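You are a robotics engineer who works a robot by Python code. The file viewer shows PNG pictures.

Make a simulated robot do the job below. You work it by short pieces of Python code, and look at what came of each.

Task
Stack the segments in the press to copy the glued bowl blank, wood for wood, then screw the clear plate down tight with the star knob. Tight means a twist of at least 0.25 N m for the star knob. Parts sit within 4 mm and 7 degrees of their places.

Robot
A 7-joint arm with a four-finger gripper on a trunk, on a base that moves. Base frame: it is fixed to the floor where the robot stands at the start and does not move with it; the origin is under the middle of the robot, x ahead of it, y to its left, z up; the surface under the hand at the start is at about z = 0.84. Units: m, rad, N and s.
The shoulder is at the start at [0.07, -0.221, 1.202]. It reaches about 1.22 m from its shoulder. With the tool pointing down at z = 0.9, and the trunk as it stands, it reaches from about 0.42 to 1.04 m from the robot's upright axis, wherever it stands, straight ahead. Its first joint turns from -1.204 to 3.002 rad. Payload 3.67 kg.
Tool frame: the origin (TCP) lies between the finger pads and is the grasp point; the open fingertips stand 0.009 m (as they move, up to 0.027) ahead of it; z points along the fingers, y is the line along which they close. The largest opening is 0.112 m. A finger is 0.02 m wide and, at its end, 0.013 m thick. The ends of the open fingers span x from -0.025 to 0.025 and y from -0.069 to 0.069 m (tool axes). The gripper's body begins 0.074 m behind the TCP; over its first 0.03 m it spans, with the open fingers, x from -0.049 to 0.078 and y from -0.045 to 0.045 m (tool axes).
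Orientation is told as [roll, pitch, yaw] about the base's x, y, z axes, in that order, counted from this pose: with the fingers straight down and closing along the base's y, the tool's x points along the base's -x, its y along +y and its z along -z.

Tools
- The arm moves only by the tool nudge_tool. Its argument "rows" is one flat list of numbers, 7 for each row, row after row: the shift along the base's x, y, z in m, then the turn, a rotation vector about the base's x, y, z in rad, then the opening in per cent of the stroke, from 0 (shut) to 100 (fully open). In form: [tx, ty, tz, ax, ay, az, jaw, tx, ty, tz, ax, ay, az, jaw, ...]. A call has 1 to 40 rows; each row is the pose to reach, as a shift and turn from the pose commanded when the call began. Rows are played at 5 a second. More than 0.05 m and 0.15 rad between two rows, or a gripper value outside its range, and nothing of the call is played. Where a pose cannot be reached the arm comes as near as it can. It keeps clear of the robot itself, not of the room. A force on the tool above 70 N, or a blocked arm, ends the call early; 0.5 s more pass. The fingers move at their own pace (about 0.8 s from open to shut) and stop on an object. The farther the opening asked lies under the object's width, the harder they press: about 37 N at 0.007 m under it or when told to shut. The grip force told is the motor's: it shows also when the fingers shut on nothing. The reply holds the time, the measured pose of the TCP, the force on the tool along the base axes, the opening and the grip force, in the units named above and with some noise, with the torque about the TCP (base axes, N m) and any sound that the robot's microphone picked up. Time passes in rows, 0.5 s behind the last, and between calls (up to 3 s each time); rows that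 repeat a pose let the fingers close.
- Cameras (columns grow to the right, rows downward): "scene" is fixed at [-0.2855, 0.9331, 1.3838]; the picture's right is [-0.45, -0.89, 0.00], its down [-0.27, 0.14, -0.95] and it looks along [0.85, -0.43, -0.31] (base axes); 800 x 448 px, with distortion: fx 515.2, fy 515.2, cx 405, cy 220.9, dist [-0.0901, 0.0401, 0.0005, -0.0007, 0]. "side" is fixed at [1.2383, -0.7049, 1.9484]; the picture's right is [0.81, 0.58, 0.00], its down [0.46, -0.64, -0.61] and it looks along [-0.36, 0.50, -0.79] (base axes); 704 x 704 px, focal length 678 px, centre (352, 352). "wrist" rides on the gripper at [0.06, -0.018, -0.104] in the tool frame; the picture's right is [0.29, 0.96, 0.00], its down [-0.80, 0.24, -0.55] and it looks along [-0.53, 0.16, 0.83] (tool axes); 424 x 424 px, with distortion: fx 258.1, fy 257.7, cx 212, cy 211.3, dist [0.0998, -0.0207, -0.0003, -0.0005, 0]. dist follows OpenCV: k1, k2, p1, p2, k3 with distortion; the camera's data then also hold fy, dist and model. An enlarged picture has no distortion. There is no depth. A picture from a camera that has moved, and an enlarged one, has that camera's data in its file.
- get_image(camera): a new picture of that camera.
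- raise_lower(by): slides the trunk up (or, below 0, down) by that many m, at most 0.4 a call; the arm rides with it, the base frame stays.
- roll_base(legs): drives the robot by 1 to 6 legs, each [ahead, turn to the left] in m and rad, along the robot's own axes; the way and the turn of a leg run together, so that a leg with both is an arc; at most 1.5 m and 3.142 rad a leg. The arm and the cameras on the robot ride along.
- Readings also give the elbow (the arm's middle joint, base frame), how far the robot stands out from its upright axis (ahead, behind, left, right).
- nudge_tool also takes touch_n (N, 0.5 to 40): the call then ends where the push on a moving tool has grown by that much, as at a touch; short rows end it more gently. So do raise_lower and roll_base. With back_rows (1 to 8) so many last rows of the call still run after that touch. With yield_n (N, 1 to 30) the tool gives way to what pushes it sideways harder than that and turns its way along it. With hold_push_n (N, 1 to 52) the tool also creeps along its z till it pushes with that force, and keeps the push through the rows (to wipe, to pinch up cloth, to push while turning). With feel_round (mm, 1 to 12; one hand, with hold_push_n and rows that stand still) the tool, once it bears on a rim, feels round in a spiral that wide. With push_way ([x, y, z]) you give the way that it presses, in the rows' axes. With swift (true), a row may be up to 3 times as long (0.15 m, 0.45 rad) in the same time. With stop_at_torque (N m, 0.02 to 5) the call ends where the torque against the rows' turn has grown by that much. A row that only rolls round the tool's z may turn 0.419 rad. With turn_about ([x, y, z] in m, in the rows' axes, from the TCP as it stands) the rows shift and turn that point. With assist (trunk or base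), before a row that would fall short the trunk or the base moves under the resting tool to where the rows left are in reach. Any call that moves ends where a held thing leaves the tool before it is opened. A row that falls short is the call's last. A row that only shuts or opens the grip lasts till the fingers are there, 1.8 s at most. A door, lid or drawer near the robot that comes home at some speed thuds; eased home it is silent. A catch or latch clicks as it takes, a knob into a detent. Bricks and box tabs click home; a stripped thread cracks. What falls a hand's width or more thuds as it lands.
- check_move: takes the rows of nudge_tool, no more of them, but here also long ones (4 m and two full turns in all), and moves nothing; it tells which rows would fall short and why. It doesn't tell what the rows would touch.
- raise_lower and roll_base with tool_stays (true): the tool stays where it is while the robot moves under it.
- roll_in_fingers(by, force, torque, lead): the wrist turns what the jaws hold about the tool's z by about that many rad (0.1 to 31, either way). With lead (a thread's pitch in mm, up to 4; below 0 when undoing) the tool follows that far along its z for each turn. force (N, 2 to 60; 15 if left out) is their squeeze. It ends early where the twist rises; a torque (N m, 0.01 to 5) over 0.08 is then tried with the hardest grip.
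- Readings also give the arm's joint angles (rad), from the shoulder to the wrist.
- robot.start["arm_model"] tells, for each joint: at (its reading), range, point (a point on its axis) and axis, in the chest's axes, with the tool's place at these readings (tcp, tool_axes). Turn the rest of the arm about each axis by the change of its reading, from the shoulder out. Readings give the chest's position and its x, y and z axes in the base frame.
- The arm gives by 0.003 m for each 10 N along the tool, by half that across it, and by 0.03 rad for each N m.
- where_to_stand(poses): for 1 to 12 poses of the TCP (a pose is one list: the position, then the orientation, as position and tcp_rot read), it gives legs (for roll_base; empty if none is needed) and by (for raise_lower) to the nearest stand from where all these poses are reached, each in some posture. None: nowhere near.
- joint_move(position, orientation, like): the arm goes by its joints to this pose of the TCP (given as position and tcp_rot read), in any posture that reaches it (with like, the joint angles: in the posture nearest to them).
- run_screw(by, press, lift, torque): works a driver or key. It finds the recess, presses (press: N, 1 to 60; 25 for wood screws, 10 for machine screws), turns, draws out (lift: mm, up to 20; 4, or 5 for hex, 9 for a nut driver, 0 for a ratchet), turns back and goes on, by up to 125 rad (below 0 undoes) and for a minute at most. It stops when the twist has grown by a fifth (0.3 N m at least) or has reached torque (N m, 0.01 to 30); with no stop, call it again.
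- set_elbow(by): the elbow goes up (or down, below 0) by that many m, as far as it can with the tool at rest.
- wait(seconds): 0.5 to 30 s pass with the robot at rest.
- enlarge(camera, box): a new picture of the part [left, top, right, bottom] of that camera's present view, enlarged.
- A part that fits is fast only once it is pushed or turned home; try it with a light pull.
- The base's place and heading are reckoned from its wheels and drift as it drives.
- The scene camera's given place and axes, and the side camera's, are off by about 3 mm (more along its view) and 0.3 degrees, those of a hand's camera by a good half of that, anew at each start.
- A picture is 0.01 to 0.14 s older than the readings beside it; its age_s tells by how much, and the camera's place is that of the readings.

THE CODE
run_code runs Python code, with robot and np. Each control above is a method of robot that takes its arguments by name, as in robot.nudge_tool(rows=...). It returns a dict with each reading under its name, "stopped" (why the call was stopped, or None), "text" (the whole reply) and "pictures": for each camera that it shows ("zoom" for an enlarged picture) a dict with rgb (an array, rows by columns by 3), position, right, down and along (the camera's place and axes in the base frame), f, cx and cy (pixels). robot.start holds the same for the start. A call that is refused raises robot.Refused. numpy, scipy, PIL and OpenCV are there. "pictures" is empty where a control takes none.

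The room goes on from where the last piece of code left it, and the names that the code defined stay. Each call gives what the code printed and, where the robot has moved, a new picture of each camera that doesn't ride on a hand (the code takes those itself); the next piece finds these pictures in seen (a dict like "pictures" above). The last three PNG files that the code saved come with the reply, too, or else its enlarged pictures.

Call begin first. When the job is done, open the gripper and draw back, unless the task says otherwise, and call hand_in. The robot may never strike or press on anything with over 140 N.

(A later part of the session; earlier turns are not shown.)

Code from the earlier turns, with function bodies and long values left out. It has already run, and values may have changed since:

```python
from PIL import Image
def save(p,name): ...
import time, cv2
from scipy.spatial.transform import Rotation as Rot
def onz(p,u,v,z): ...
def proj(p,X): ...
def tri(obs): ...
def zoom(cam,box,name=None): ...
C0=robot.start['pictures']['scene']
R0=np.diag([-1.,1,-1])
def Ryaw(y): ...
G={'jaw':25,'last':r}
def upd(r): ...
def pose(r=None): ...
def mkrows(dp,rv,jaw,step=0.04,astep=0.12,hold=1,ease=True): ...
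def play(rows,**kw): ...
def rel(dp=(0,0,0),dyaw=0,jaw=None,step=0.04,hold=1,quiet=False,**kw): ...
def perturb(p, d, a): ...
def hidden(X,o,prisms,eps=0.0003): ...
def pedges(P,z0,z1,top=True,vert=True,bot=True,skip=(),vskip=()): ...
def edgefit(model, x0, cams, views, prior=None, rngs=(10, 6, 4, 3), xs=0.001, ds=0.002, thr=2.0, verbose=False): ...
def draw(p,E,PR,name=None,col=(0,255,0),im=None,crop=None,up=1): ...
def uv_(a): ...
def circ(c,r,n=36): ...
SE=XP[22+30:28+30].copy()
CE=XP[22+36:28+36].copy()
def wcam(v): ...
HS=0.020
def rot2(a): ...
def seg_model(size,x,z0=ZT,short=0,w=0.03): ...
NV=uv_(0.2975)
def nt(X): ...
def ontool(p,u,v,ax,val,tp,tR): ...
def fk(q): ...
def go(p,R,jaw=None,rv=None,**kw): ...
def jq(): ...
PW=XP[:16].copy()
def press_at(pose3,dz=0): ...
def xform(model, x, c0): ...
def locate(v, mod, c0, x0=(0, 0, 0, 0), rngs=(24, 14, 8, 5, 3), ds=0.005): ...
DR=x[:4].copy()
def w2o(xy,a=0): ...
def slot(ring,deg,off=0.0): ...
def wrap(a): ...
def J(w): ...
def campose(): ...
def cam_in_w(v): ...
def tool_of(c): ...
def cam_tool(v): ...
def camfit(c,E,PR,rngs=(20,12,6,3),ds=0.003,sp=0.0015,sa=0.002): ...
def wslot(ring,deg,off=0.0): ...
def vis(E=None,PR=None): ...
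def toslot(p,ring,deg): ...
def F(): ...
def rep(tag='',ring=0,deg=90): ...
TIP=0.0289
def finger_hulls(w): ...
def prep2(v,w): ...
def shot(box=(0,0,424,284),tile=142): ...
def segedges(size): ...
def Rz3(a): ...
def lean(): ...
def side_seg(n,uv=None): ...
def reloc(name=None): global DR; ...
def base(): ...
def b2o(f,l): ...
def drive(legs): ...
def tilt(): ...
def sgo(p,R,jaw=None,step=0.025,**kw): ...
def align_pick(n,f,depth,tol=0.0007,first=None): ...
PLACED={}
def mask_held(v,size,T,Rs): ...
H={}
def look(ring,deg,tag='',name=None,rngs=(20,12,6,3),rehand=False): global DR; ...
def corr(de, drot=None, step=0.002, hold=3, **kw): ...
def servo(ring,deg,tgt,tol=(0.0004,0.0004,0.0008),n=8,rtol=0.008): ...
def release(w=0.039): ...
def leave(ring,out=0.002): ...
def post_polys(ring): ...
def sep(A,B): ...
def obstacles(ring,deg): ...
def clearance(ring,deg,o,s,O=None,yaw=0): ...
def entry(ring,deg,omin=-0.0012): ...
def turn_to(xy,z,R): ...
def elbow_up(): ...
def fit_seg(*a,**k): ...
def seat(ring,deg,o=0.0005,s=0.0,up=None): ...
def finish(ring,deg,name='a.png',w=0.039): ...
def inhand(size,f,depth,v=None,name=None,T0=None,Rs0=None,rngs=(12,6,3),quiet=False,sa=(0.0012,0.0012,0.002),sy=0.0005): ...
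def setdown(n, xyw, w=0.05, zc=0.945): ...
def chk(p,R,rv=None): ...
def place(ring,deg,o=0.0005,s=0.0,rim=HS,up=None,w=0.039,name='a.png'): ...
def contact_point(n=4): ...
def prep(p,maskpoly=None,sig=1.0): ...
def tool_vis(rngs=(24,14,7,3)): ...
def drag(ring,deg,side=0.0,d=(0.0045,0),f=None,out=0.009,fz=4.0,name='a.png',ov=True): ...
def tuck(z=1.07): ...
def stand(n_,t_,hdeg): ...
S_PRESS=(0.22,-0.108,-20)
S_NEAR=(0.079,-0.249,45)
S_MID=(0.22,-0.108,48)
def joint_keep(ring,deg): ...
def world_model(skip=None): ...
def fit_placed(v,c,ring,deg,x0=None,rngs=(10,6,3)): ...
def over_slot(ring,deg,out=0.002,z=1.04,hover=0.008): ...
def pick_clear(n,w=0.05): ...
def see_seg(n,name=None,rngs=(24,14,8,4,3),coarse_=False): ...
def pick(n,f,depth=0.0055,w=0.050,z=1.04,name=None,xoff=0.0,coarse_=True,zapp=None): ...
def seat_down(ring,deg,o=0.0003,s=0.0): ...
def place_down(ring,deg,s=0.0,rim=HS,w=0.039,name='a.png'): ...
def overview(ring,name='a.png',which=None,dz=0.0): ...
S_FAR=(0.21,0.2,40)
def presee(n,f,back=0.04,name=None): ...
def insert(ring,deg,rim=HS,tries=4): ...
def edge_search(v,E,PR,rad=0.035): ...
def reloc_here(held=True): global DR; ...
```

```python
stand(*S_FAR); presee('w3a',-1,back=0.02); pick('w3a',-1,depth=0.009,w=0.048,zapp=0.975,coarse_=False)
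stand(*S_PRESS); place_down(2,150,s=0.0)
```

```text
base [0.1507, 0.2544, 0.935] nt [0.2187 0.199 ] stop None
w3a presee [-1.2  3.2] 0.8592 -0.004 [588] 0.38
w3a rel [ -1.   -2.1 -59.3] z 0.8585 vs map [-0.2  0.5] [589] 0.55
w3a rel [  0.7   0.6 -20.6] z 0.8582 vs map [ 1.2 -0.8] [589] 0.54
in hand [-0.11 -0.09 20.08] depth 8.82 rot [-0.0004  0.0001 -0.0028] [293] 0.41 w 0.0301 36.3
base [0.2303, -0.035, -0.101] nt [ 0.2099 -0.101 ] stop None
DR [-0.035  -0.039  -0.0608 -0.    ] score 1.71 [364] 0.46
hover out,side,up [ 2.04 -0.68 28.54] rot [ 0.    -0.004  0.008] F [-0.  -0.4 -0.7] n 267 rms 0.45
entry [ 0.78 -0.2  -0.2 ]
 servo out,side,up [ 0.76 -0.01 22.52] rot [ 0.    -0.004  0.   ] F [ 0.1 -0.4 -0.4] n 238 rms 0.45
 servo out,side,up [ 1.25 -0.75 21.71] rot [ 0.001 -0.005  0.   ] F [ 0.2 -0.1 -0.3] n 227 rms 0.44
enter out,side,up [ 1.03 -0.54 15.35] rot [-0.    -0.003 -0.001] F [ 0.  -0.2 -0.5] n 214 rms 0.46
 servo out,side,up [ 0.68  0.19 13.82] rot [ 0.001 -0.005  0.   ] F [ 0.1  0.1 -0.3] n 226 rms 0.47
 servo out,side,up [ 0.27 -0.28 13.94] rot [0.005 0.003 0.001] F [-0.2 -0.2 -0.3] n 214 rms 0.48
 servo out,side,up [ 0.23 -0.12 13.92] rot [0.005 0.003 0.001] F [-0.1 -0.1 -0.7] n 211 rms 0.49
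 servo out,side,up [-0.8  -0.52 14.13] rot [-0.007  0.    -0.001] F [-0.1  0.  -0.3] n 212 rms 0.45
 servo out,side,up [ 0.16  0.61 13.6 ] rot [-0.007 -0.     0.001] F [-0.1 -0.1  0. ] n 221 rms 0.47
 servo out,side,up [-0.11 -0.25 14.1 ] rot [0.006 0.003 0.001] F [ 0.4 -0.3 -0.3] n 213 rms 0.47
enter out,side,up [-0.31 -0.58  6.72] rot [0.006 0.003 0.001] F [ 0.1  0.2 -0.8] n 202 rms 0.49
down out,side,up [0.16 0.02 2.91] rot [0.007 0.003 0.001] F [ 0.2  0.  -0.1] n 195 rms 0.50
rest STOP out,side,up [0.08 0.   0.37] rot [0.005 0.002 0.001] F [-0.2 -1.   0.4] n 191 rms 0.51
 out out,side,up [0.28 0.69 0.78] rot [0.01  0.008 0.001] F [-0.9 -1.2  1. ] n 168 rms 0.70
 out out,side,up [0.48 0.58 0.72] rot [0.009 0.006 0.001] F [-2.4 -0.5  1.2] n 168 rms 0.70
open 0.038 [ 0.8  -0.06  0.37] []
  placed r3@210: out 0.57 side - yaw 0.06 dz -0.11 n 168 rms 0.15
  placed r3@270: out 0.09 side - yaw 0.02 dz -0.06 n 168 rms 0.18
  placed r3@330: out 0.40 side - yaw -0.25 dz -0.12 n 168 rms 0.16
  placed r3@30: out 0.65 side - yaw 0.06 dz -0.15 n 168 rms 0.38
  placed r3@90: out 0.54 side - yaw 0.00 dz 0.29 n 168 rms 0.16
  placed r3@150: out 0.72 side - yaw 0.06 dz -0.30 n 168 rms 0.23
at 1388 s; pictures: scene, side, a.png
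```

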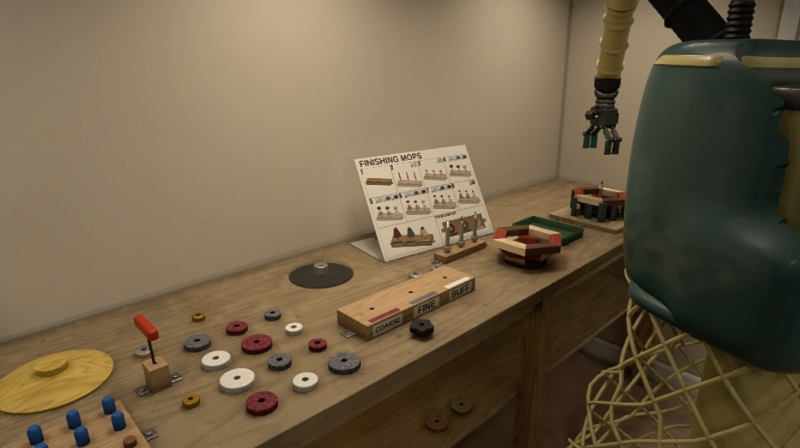

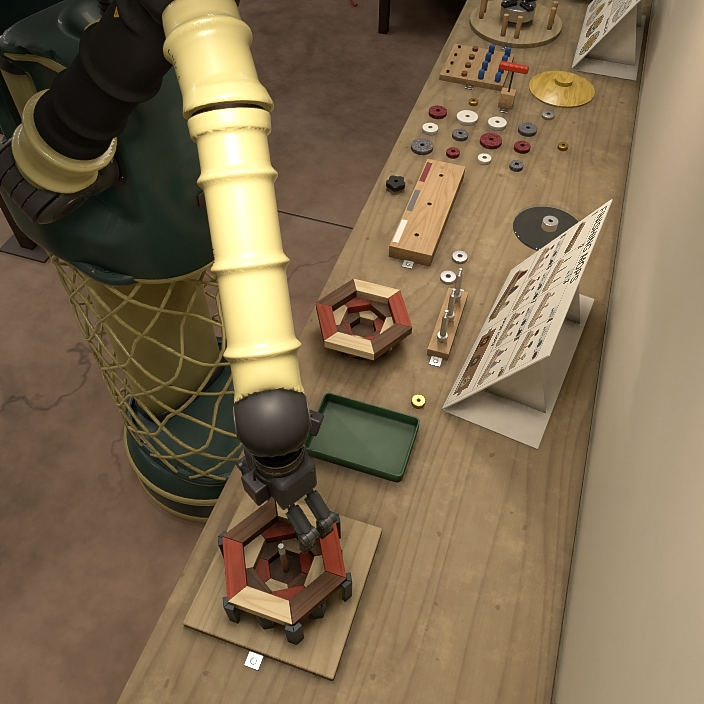

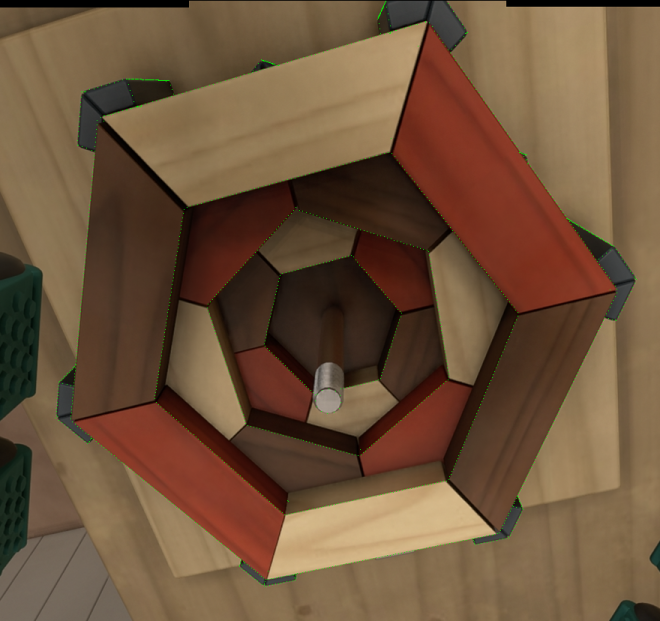

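```python
stand(*S_MID)
zs=perturb(prep(zoom('side',[505,185,595,275])),SE[:3],SE[3:]); zc_=perturb(prep(zoom('scene',[280,248,364,295])),CE[:3],CE[3:])
ks=perturb(prep(zoom('side',[373,160,419,206])),SE[:3],SE[3:]); kc=perturb(prep(zoom('scene',[398,314,446,341])),CE[:3],CE[3:])
save(zs,'a.png'); save(zc_,'b.png')
Image.fromarray(np.hstack([cv2.resize(ks['rgb'],(448,448),interpolation=cv2.INTER_AREA),kc['rgb']])).save('c.png')
```

```text
base [0.2309, -0.0342, 1.066] nt [ 0.2107 -0.1004] stop None
at 1395 s; pictures: scene, side, a.png, b.png, c.png
```

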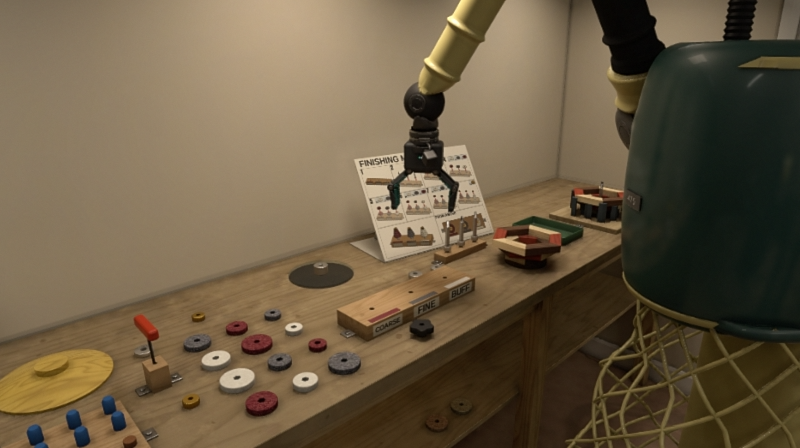

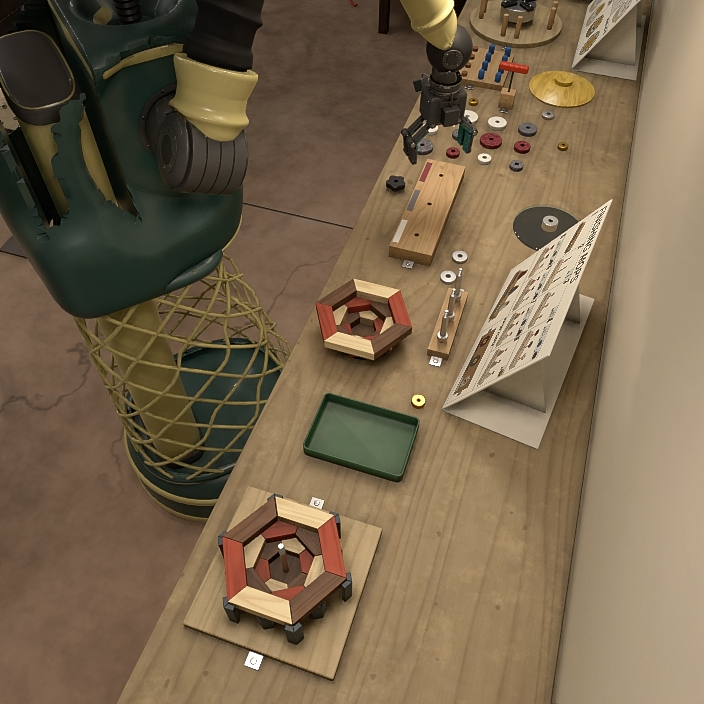

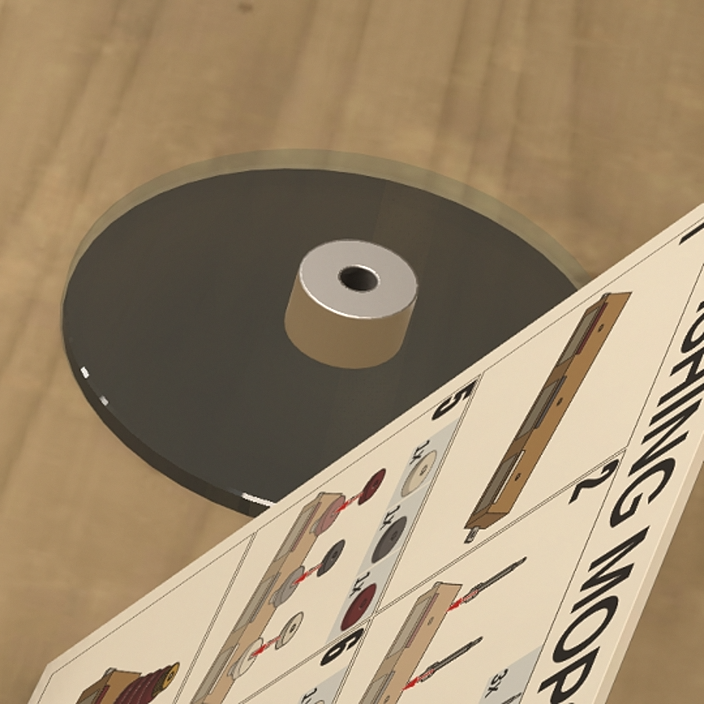

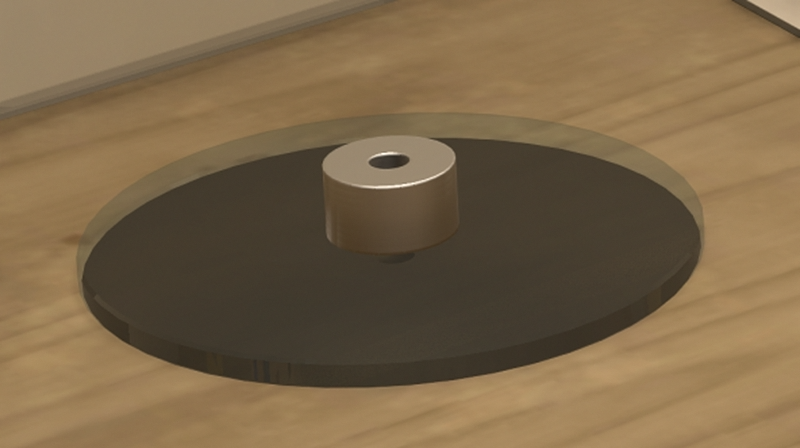

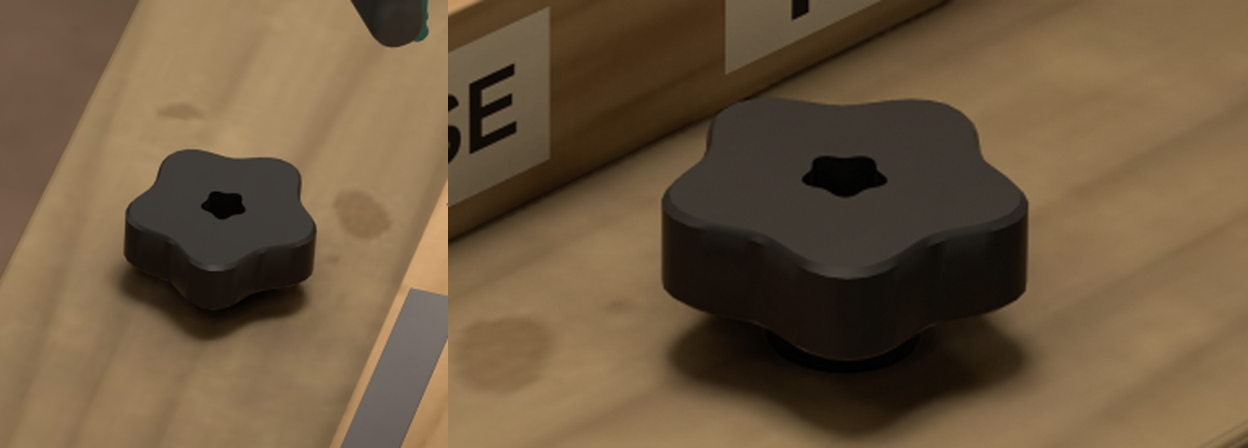

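```python
Xh,e=tri([(zs,358,278),(zc_,389,161)]); print('hub top',Xh,nt(Xh),e)
Xk,e=tri([(ks,223*704/448,205*704/448),(kc,845-448,176)]); print('knob top',Xk,nt(Xk),e)
def cyl(c,r,z0,z1,n=40,top=True,bot=True):
    P=circ(c,r,n); return pedges(P,z0,z1,vert=False,top=top,bot=bot),[(P,z0,z1)]
def plate_model(x,full=True):
    # cx,cy,zhub,rhub,rhole,zplate,rplate,z0
    E1,P1=cyl(x[:2],x[3],x[5],x[2]); E2,_=cyl(x[:2],x[4],x[5],x[2],n=16,bot=False); E3,_=cyl(x[:2],x[6],x[7],x[5],n=90)
    return (E1+E2+E3 if full else E1+E2),P1
x0=np.r_[Xh[:2],Xh[2],0.017,0.0055,0.848,0.08,0.84]
def mk(p,poly):
    q=dict(p); ok=p['_ok'].copy(); cv2.fillPoly(ok,[np.array(poly,np.int32)],0); q['_ok']=ok; return q
zs2=mk(zs,[(0,690),(704,192),(704,704),(0,704)])
XPL,info=edgefit(plate_model,x0,lambda x,i:[zs2,zc_][i],[0,1],rngs=(24,14,8,4),ds=0.002,thr=1.0); print(XPL,info['n'],info['rms'])
draw(zc_,*plate_model(XPL),'a.png')
xy,_=w2o(Xh[:2]); R=Ryaw(0.75)
G['jaw']=100; turn_to(xy-0.01*NV,1.05,R); elbow_up(); sgo(np.r_[xy-0.01*NV,0.97],R,step=0.02,hold=2); lean()
v=shot((53,0,371,265),106); draw(cam_in_w(v),*plate_model(XPL),'b.png');
```

```text
hub top [0.9033 0.5699 0.8667] [1.0307 0.2801 0.8667] [array([-0.3,  0.3]), array([-0.3, -0.5])]
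knob top [0.5217 0.4814 0.8628] [0.6399 0.3074 0.8628] [array([ 0.4, -0.2]), array([ 0.1, -0.4])]
[0.9034 0.5699 0.8663 0.0179 0.0056 0.8465 0.0838 0.8385] [299, 426] 0.7445471183031067
chest [0.2325, -0.0356, 1.2474] up [0.0003, -0.0001, 1.0] base [0.2309, -0.0342, 1.064] q [2.246, 0.166, -0.037, 1.553, -0.119, -0.689, 0.258] elbow [0.7394, 0.2494, 1.5375]
at 1401 s; pictures: scene, side, a.png, b.png
```

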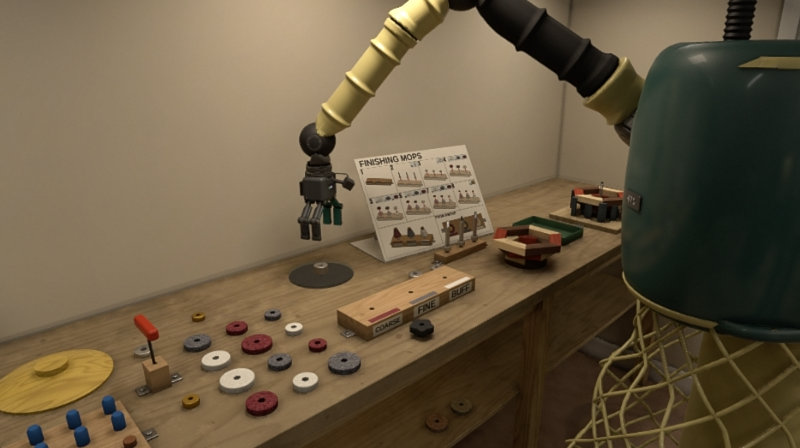

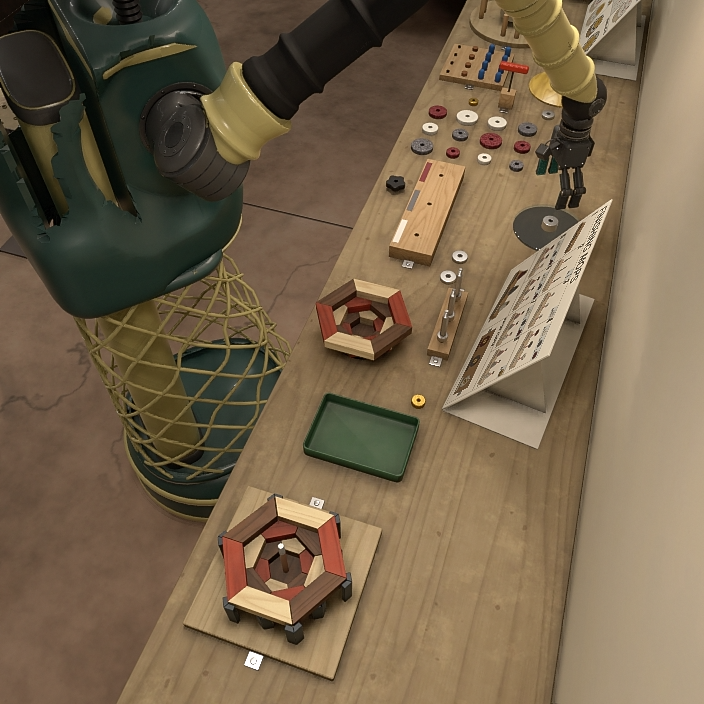

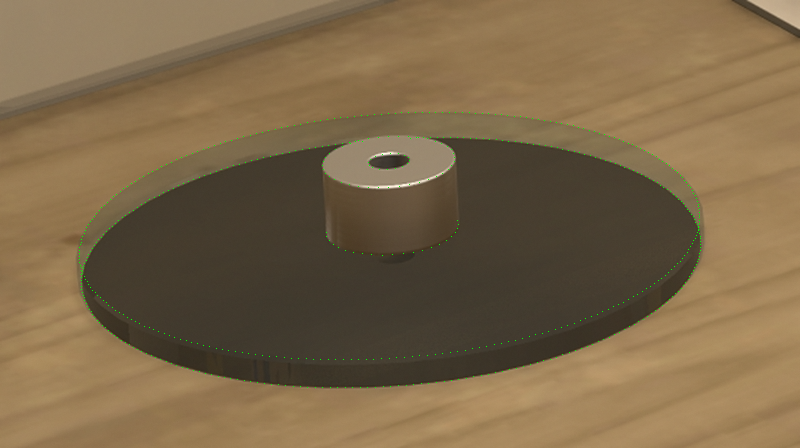

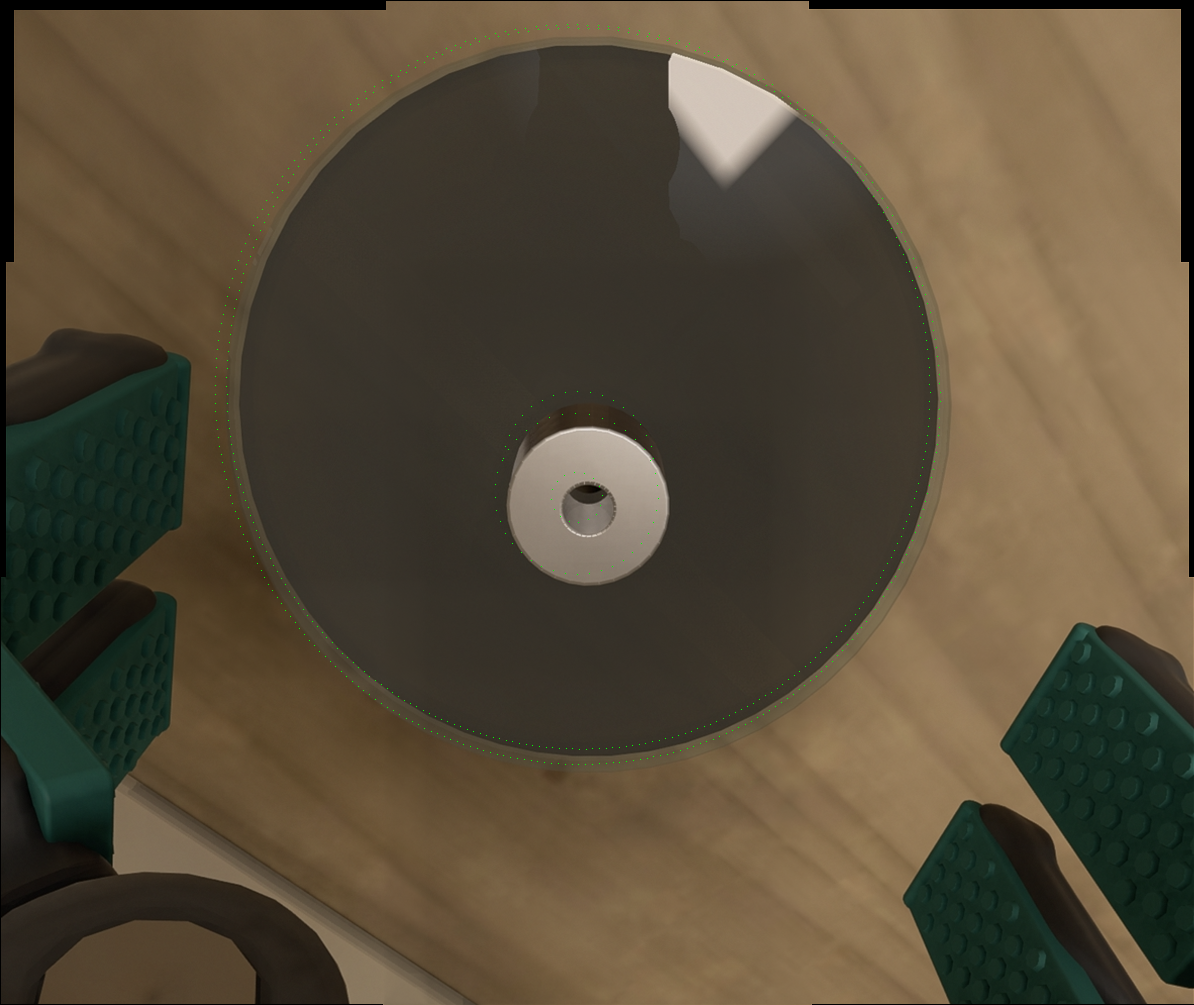

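```python
def fit_obj(v,E,PR,T0,R0_,sp=(0.01,)*3,sa=(0.001,0.001,0.001),rngs=(24,14,8,4,3),ds=0.001,thr=1.2):
    ct=cam_tool(v)
    def TR(x): return T0+x[:3],R0_@Rot.from_rotvec(x[3:]).as_matrix()
    def cam(x,i):
        T,R=TR(x); q=dict(ct); q['position']=R.T@(ct['position']-T)
        for k in('right','down','along'): q[k]=R.T@ct[k]
        return q
    x,info=edgefit(lambda x:(E,PR),np.zeros(6),cam,[ct],lambda x:np.r_[x[:3]/sp,x[3:]/sa],rngs=rngs,ds=ds,thr=thr)
    info['cam']=cam(x,0); info['mod']=(E,PR); return *TR(x),info
c=wcam(v); X=onz(c,588,508,0.8665)
xx,info=edgefit(lambda x:plate_model(np.r_[x[:6],x[6],x[7]]),np.r_[X[:2],0.8665,0.0179,0.0058,0.8465,0.084,0.8385],lambda x,i:c,[c],lambda x:np.array([(x[2]-x[5]-0.02)/0.0001,(x[5]-x[7]-0.008)/0.0001,(x[6]-0.084)/0.0001]),rngs=(10,6,3),ds=0.001,thr=1.0)
print(xx,info['n'],info['rms'])
RH=xx[3]; RB=xx[4]
PLE,PLP=plate_model(np.r_[0,0,0,RH,RB,-0.02,0.084,-0.028]); PLE=np.array(PLE)
HUBE=np.array(cyl(np.zeros(2),RH,-0.02,0,bot=False)[0]+cyl(np.zeros(2),RB,-0.02,0,n=16,bot=False)[0])
PLX=np.r_[xx[:2],xx[2]]
def see_plate(name=None,rngs=(14,8,4,3)):
    global PLX
    v=shot((0,0,424,284)); p,R=tool_of(wcam(v))
    T,Rs,info=fit_obj(v,PLE,PLP,R.T@(PLX-p),R.T,rngs=rngs); Tw=R@T; PLX=p+Tw
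    print('plate rel',(Tw*1000).round(2),PLX,info['n'],round(info['rms'],2))
    if name: draw(info['cam'],*info['mod'],name)
    return Tw,p,R
R=Ryaw(0.75)
sgo(np.r_[PLX[:2],0.93],R,jaw=J(0.056),step=0.015,hold=2); Tw,p,Rc=see_plate()
for it in range(5):
    d=Tw+[0,0,TIP-0.0155]; assert np.linalg.norm(d[:2])<0.006
    if np.linalg.norm(d[:2])<0.0006 and abs(d[2])<0.001: break
    rv=Rot.from_matrix(R@pose()[1].T).as_rotvec(); r=play(mkrows(d*(1 if it==0 else 0.8),rv*0.7,G['jaw'],0.006,hold=3)); assert np.linalg.norm(F())<3
    Tw,p,Rc=see_plate()
r=rel((0,0,0),jaw=J(0.027),hold=3)
r=rel((0,0,0.02),step=0.004,hold=3)
v=shot((0,0,424,284)); save(v,'a.png')
u,v_=proj(C0,PLX)[0]; zoom('scene',[int(u)-50,int(v_)-38,int(u)+50,int(v_)+25],'b.png');
```

```text
[0.9298 0.5341 0.8662 0.0179 0.0058 0.8463 0.084  0.8379] [1038] 0.5038995499019571
plate rel [ -1.88  -1.29 -62.15] [0.9289 0.5332 0.8669] [612] 0.48
plate rel [  0.09  -0.06 -13.78] [0.9294 0.534  0.8662] [609] 0.43
t 1407.7 pos [0.9287, 0.5336, 0.8795] rot [0.002, -0.001, 0.749] F [0.05, 0.11, 0.44] T [-0.02, 0.09, 0.0] w 0.0337 gf 36.6 stop None {}
t 1409.8 pos [0.9289, 0.5328, 0.9012] rot [0.002, -0.001, 0.749] F [0.1, 0.12, -2.25] T [-0.01, 0.0, -0.01] w 0.0337 gf 36.6 stop None {}
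at 1410 s; pictures: scene, side, a.png, b.png
```

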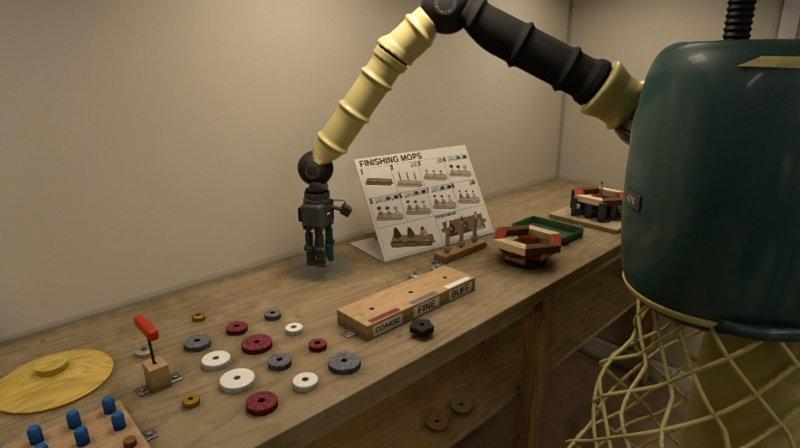

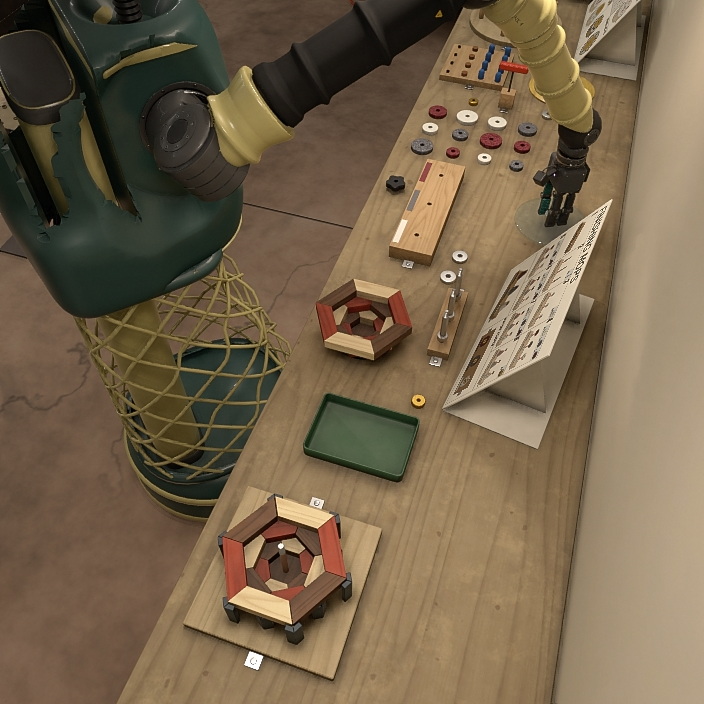

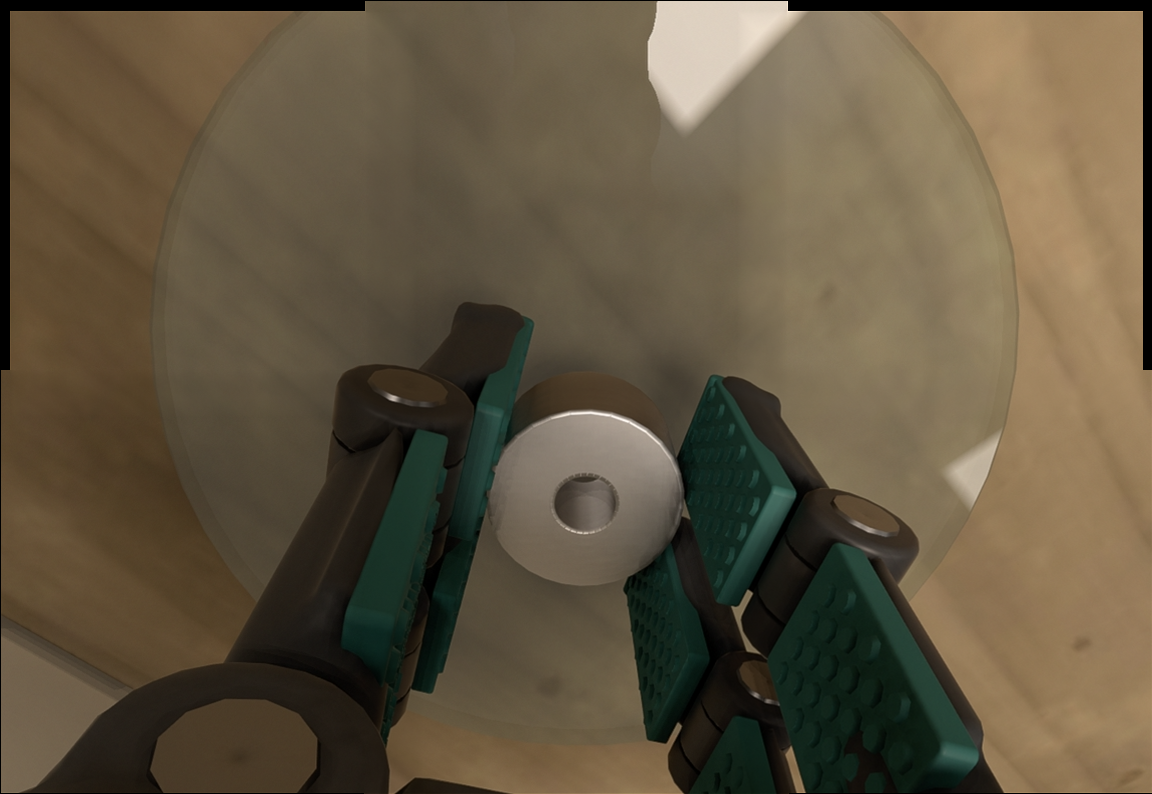

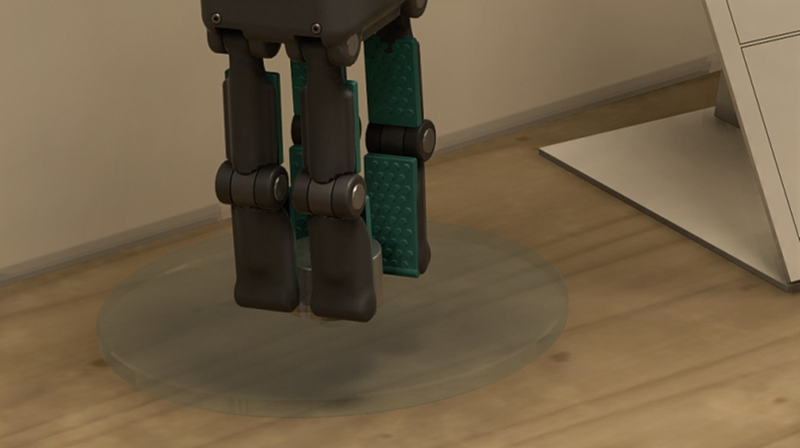

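```python
def plate_inhand(v=None):
    v=shot((0,0,424,284)) if v is None else v
    T,Rs,info=fit_obj(v,PLE,PLP,H.get('PT',np.array([0,0,0.0138])),R0.copy(),sp=(0.003,)*3,sa=(0.02,0.02,0.001),rngs=(12,6,3))
    print('plate in hand',(T*1000).round(2),Rot.from_matrix(Rs@R0.T).as_rotvec(),info['n'],round(info['rms'],2)); H['PT']=T; H['PR']=Rs; return info
plate_inhand(v)
def mask_round(v,r,z0,z1):
    X=np.array([[*p_,z] for p_ in circ(np.zeros(2),r,24) for z in(z0,z1)])@H['PR'].T+H['PT']; q=dict(v); ok=v['_ok'].copy()
    cv2.fillConvexPoly(ok,cv2.convexHull(np.round(proj(cam_tool(v),X)).astype(np.int32)),0); q['_ok']=ok; return q
def mask_plate(v):
    q=mask_round(v,0.0195,0.001,-0.029); ok=q['_ok']
    for z in(-0.02,-0.028):
        X=np.array([[*p_,z] for p_ in circ(np.zeros(2),0.084,90)])@H['PR'].T+H['PT']
        cv2.polylines(ok,[np.round(proj(cam_tool(v),X)).astype(np.int32)],True,0,12)
    return q
rel((0,0,0.17),step=0.015,quiet=True)
stand(*S_PRESS)
R=Ryaw(0.2); turn_to(w2o(PW[:2])[0],1.06,R); elbow_up(); upd(robot.wait(seconds=0.6))
reloc_here(mask_plate); plate_inhand(H['rl'][0] if False else None)
v,c,x=H['rl']; draw(c,*xform(world_model(),x,PW[:2]),'a.png');
```

```text
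plate in hand [-0.31  0.35 12.57] [ 0.0093  0.0073 -0.    ] [405] 0.64
base [0.2317, -0.0347, -0.111] nt [ 0.2114 -0.1011] stop None
DR [-0.0322 -0.0369 -0.0578  0.001 ] score 1.46 [307] 0.4
plate in hand [-0.35  0.23 12.68] [0.0048 0.0071 0.    ] [363] 0.47
at 1424 s; pictures: scene, side, a.png
```

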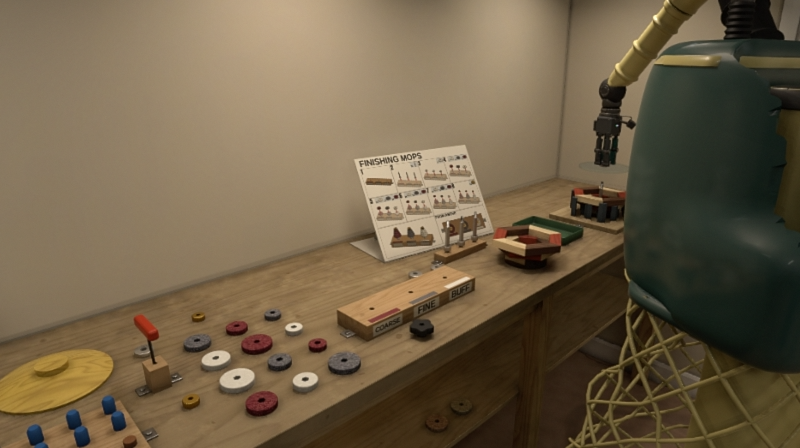

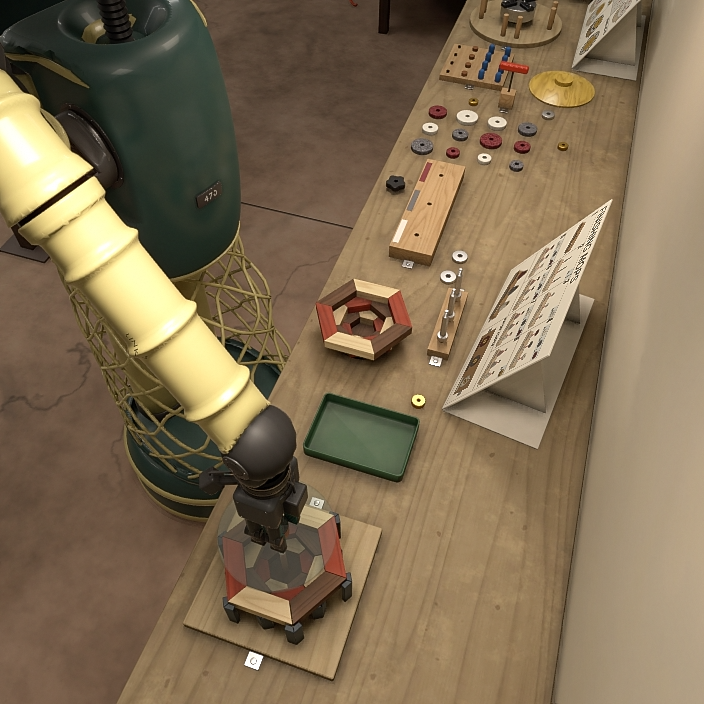

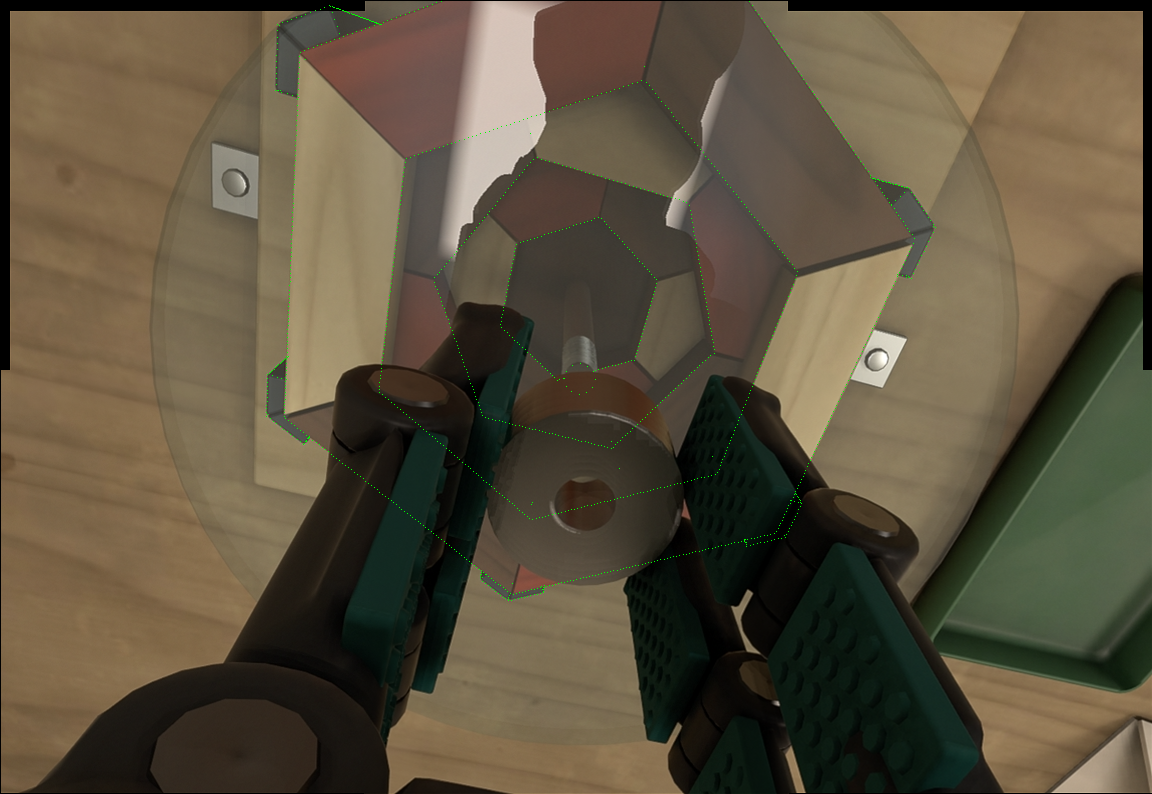

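```python
ZROD=PW[14]
def look_round(hb,maskf,tag='',rngs=(16,8,4,3),name=None):
    v=shot(); E,PR=world_model(); c,info=camfit(cam_in_w(maskf(v)),E,PR,rngs=rngs,sp=0.003,sa=0.002,ds=0.002)
    p,R=tool_of(c); Rs=R@H['PR']; B=p+R@H['PT']-Rs[:,2]*hb
    e=np.r_[B[:2]-PW[:2],B[2]-ZROD]; er=np.cross([0,0,1.],Rs[:,2])
    print(f"{tag} x,y,over rod {(e*1000).round(2)} tilt {er[:2].round(3)} F {F().round(1)} T {G['last']['ft_torque']} n {info['n'][0]} rms {info['rms']:.2f}")
    if name: im=draw(c,E,PR); Image.fromarray(im).resize((864,595),Image.LANCZOS).save(name)
    assert info['rms']<0.85 and info['n'][0]>100
    H.update(e=e,er=er,a=0.0,p=p,B=B,Fs=F(),v=v,c=c); return e,er
def servo_round(hb,maskf,z,tol=0.00035,n=8):
    for it in range(n):
        d=np.array([0,0,z])-H['e']
        if np.linalg.norm(d[:2])<tol and abs(d[2])<0.001 and np.abs(H['er']).max()<0.007: return True
        corr(d*(1.0 if np.abs(d).max()>0.002 else 0.7),-H['er']*(np.abs(H['er'])>0.004)*0.6,step=0.005); look_round(hb,maskf,' servo')
    return False
H['PT']=np.array([-0.0002,0.0001,0.013]); H['PR']=Rot.from_rotvec([0.003,0.004,0]).as_matrix()@R0
look_round(0.028,mask_plate,'start'); corr(np.array([0,0,0.008])-H['e'],step=0.008); look_round(0.028,mask_plate,'near')
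servo_round(0.028,mask_plate,0.002)
r=corr((0,0,-0.010),step=0.001,touch_n=3); print(r['stopped']); look_round(0.028,mask_plate,'enter',name='a.png');
```

```text
start x,y,over rod [-2.07 -0.8  46.01] tilt [-0.001  0.007] F [ 0.1  0.1 -2.8] T [-0.04, -0.01, -0.01] n 468 rms 0.40
near x,y,over rod [0.72 0.18 8.48] tilt [-0.     0.008] F [-0.2 -0.4 -2.5] T [-0.03, -0.03, 0.02] n 404 rms 0.38
 servo x,y,over rod [0.11 0.44 2.07] tilt [ 0.003 -0.004] F [ 0.1 -0.3 -2.3] T [0.01, -0.04, -0.03] n 397 rms 0.40
 servo x,y,over rod [ 0.41 -0.14  1.74] tilt [ 0.003 -0.004] F [ 0.1 -0.1 -2.8] T [-0.02, -0.01, -0.02] n 401 rms 0.41
 servo x,y,over rod [-0.65 -0.21  1.56] tilt [0.002 0.004] F [-0.2  0.  -2.6] T [-0.02, 0.03, 0.0] n 404 rms 0.41
 servo x,y,over rod [-0.68 -0.28  1.69] tilt [0.002 0.004] F [-0.1  0.1 -2.5] T [0.01, 0.0, 0.0] n 400 rms 0.41
 servo x,y,over rod [ 0.12 -0.02  1.34] tilt [0.003 0.004] F [ 0.3 -0.2 -2.3] T [0.01, -0.01, 0.01] n 397 rms 0.39
stopped in row 6: the force on the tool changed by as much as was asked; the commanded pose now lies on the row's line, as far along as the tool got
enter x,y,over rod [-0.09 -0.18 -1.58] tilt [0.002 0.004] F [-0.5  0.  -2.5] T [0.03, -0.02, -0.03] n 393 rms 0.40
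at 1432 s; pictures: scene, side, a.png
```

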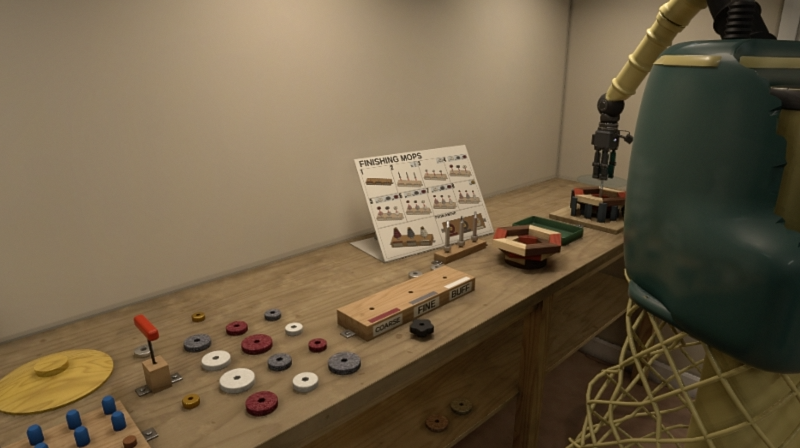

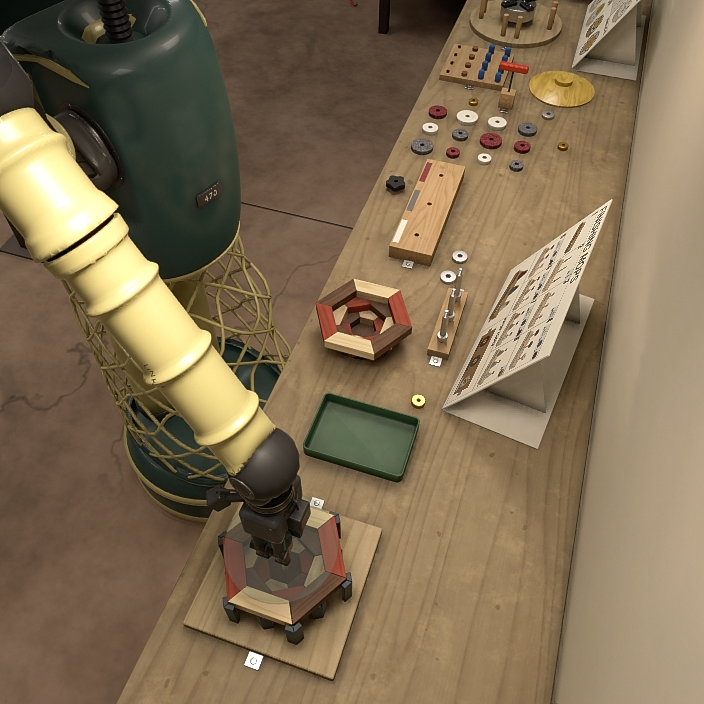

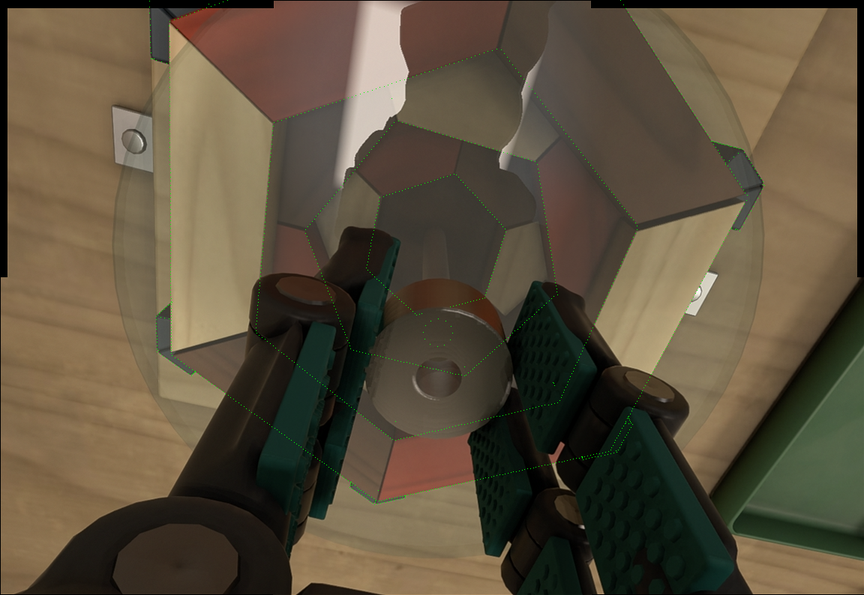

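```python
for i in range(5):
    corr((-0.4*H['e'][0],-0.4*H['e'][1],-0.0012)); look_round(0.028,mask_plate,'step',rngs=(8,4,3))
    if F()[2]>2: break
if H['e'][2]<-0.005 and F()[2]<0:
    for i in range(6):
        r=corr((-0.5*H['e'][0],-0.5*H['e'][1],max(-0.012,-0.040-H['e'][2])),step=0.0015,touch_n=6); look_round(0.028,mask_plate,'down'+(' STOP' if r['stopped'] else ''),rngs=(12,6,3))
        if H['e'][2]<-0.0385 or F()[2]>3: break
look_round(0.028,mask_plate,name='a.png');
```

```text
step x,y,over rod [-0.63 -0.33 -2.87] tilt [0.002 0.005] F [ 0.1  0.  -2.5] T [0.02, -0.01, 0.0] n 385 rms 0.41
step x,y,over rod [-0.45 -0.19 -4.48] tilt [0.002 0.004] F [-0.  -0.3 -2.5] T [0.01, 0.03, 0.01] n 380 rms 0.39
step x,y,over rod [-0.24 -0.51 -5.62] tilt [0.002 0.004] F [-0.3 -0.2 -2.6] T [0.01, -0.01, 0.0] n 389 rms 0.40
step x,y,over rod [ 0.1  -0.29 -6.37] tilt [0.002 0.004] F [ 0.  -0.4 -2.8] T [-0.01, -0.01, -0.01] n 387 rms 0.40
step x,y,over rod [-0.01  0.27 -7.72] tilt [0.001 0.005] F [-0.3 -0.7 -2.4] T [-0.05, 0.12, -0.01] n 378 rms 0.39
down STOP x,y,over rod [ 0.22 -0.06 -9.37] tilt [0.001 0.007] F [-2.6 -2.5 -2.6] T [-0.03, 0.09, 0.0] n 370 rms 0.40
down x,y,over rod [  0.08   0.09 -21.11] tilt [0.001 0.005] F [-2.  -2.2 -1.8] T [-0.03, 0.04, 0.03] n 329 rms 0.43
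down x,y,over rod [ -0.24   0.36 -33.09] tilt [0.002 0.007] F [-2.5 -2.  -2.2] T [0.0, 0.0, 0.0] n 310 rms 0.44
down x,y,over rod [  0.25   0.09 -40.03] tilt [0.001 0.006] F [-2.2 -2.3 -1.9] T [0.01, 0.03, -0.01] n 351 rms 0.44
 x,y,over rod [  0.25   0.08 -40.03] tilt [0.001 0.006] F [-2.2 -2.3 -1.9] T [0.01, 0.03, -0.01] n 352 rms 0.44
at 1446 s; pictures: scene, side, a.png
```

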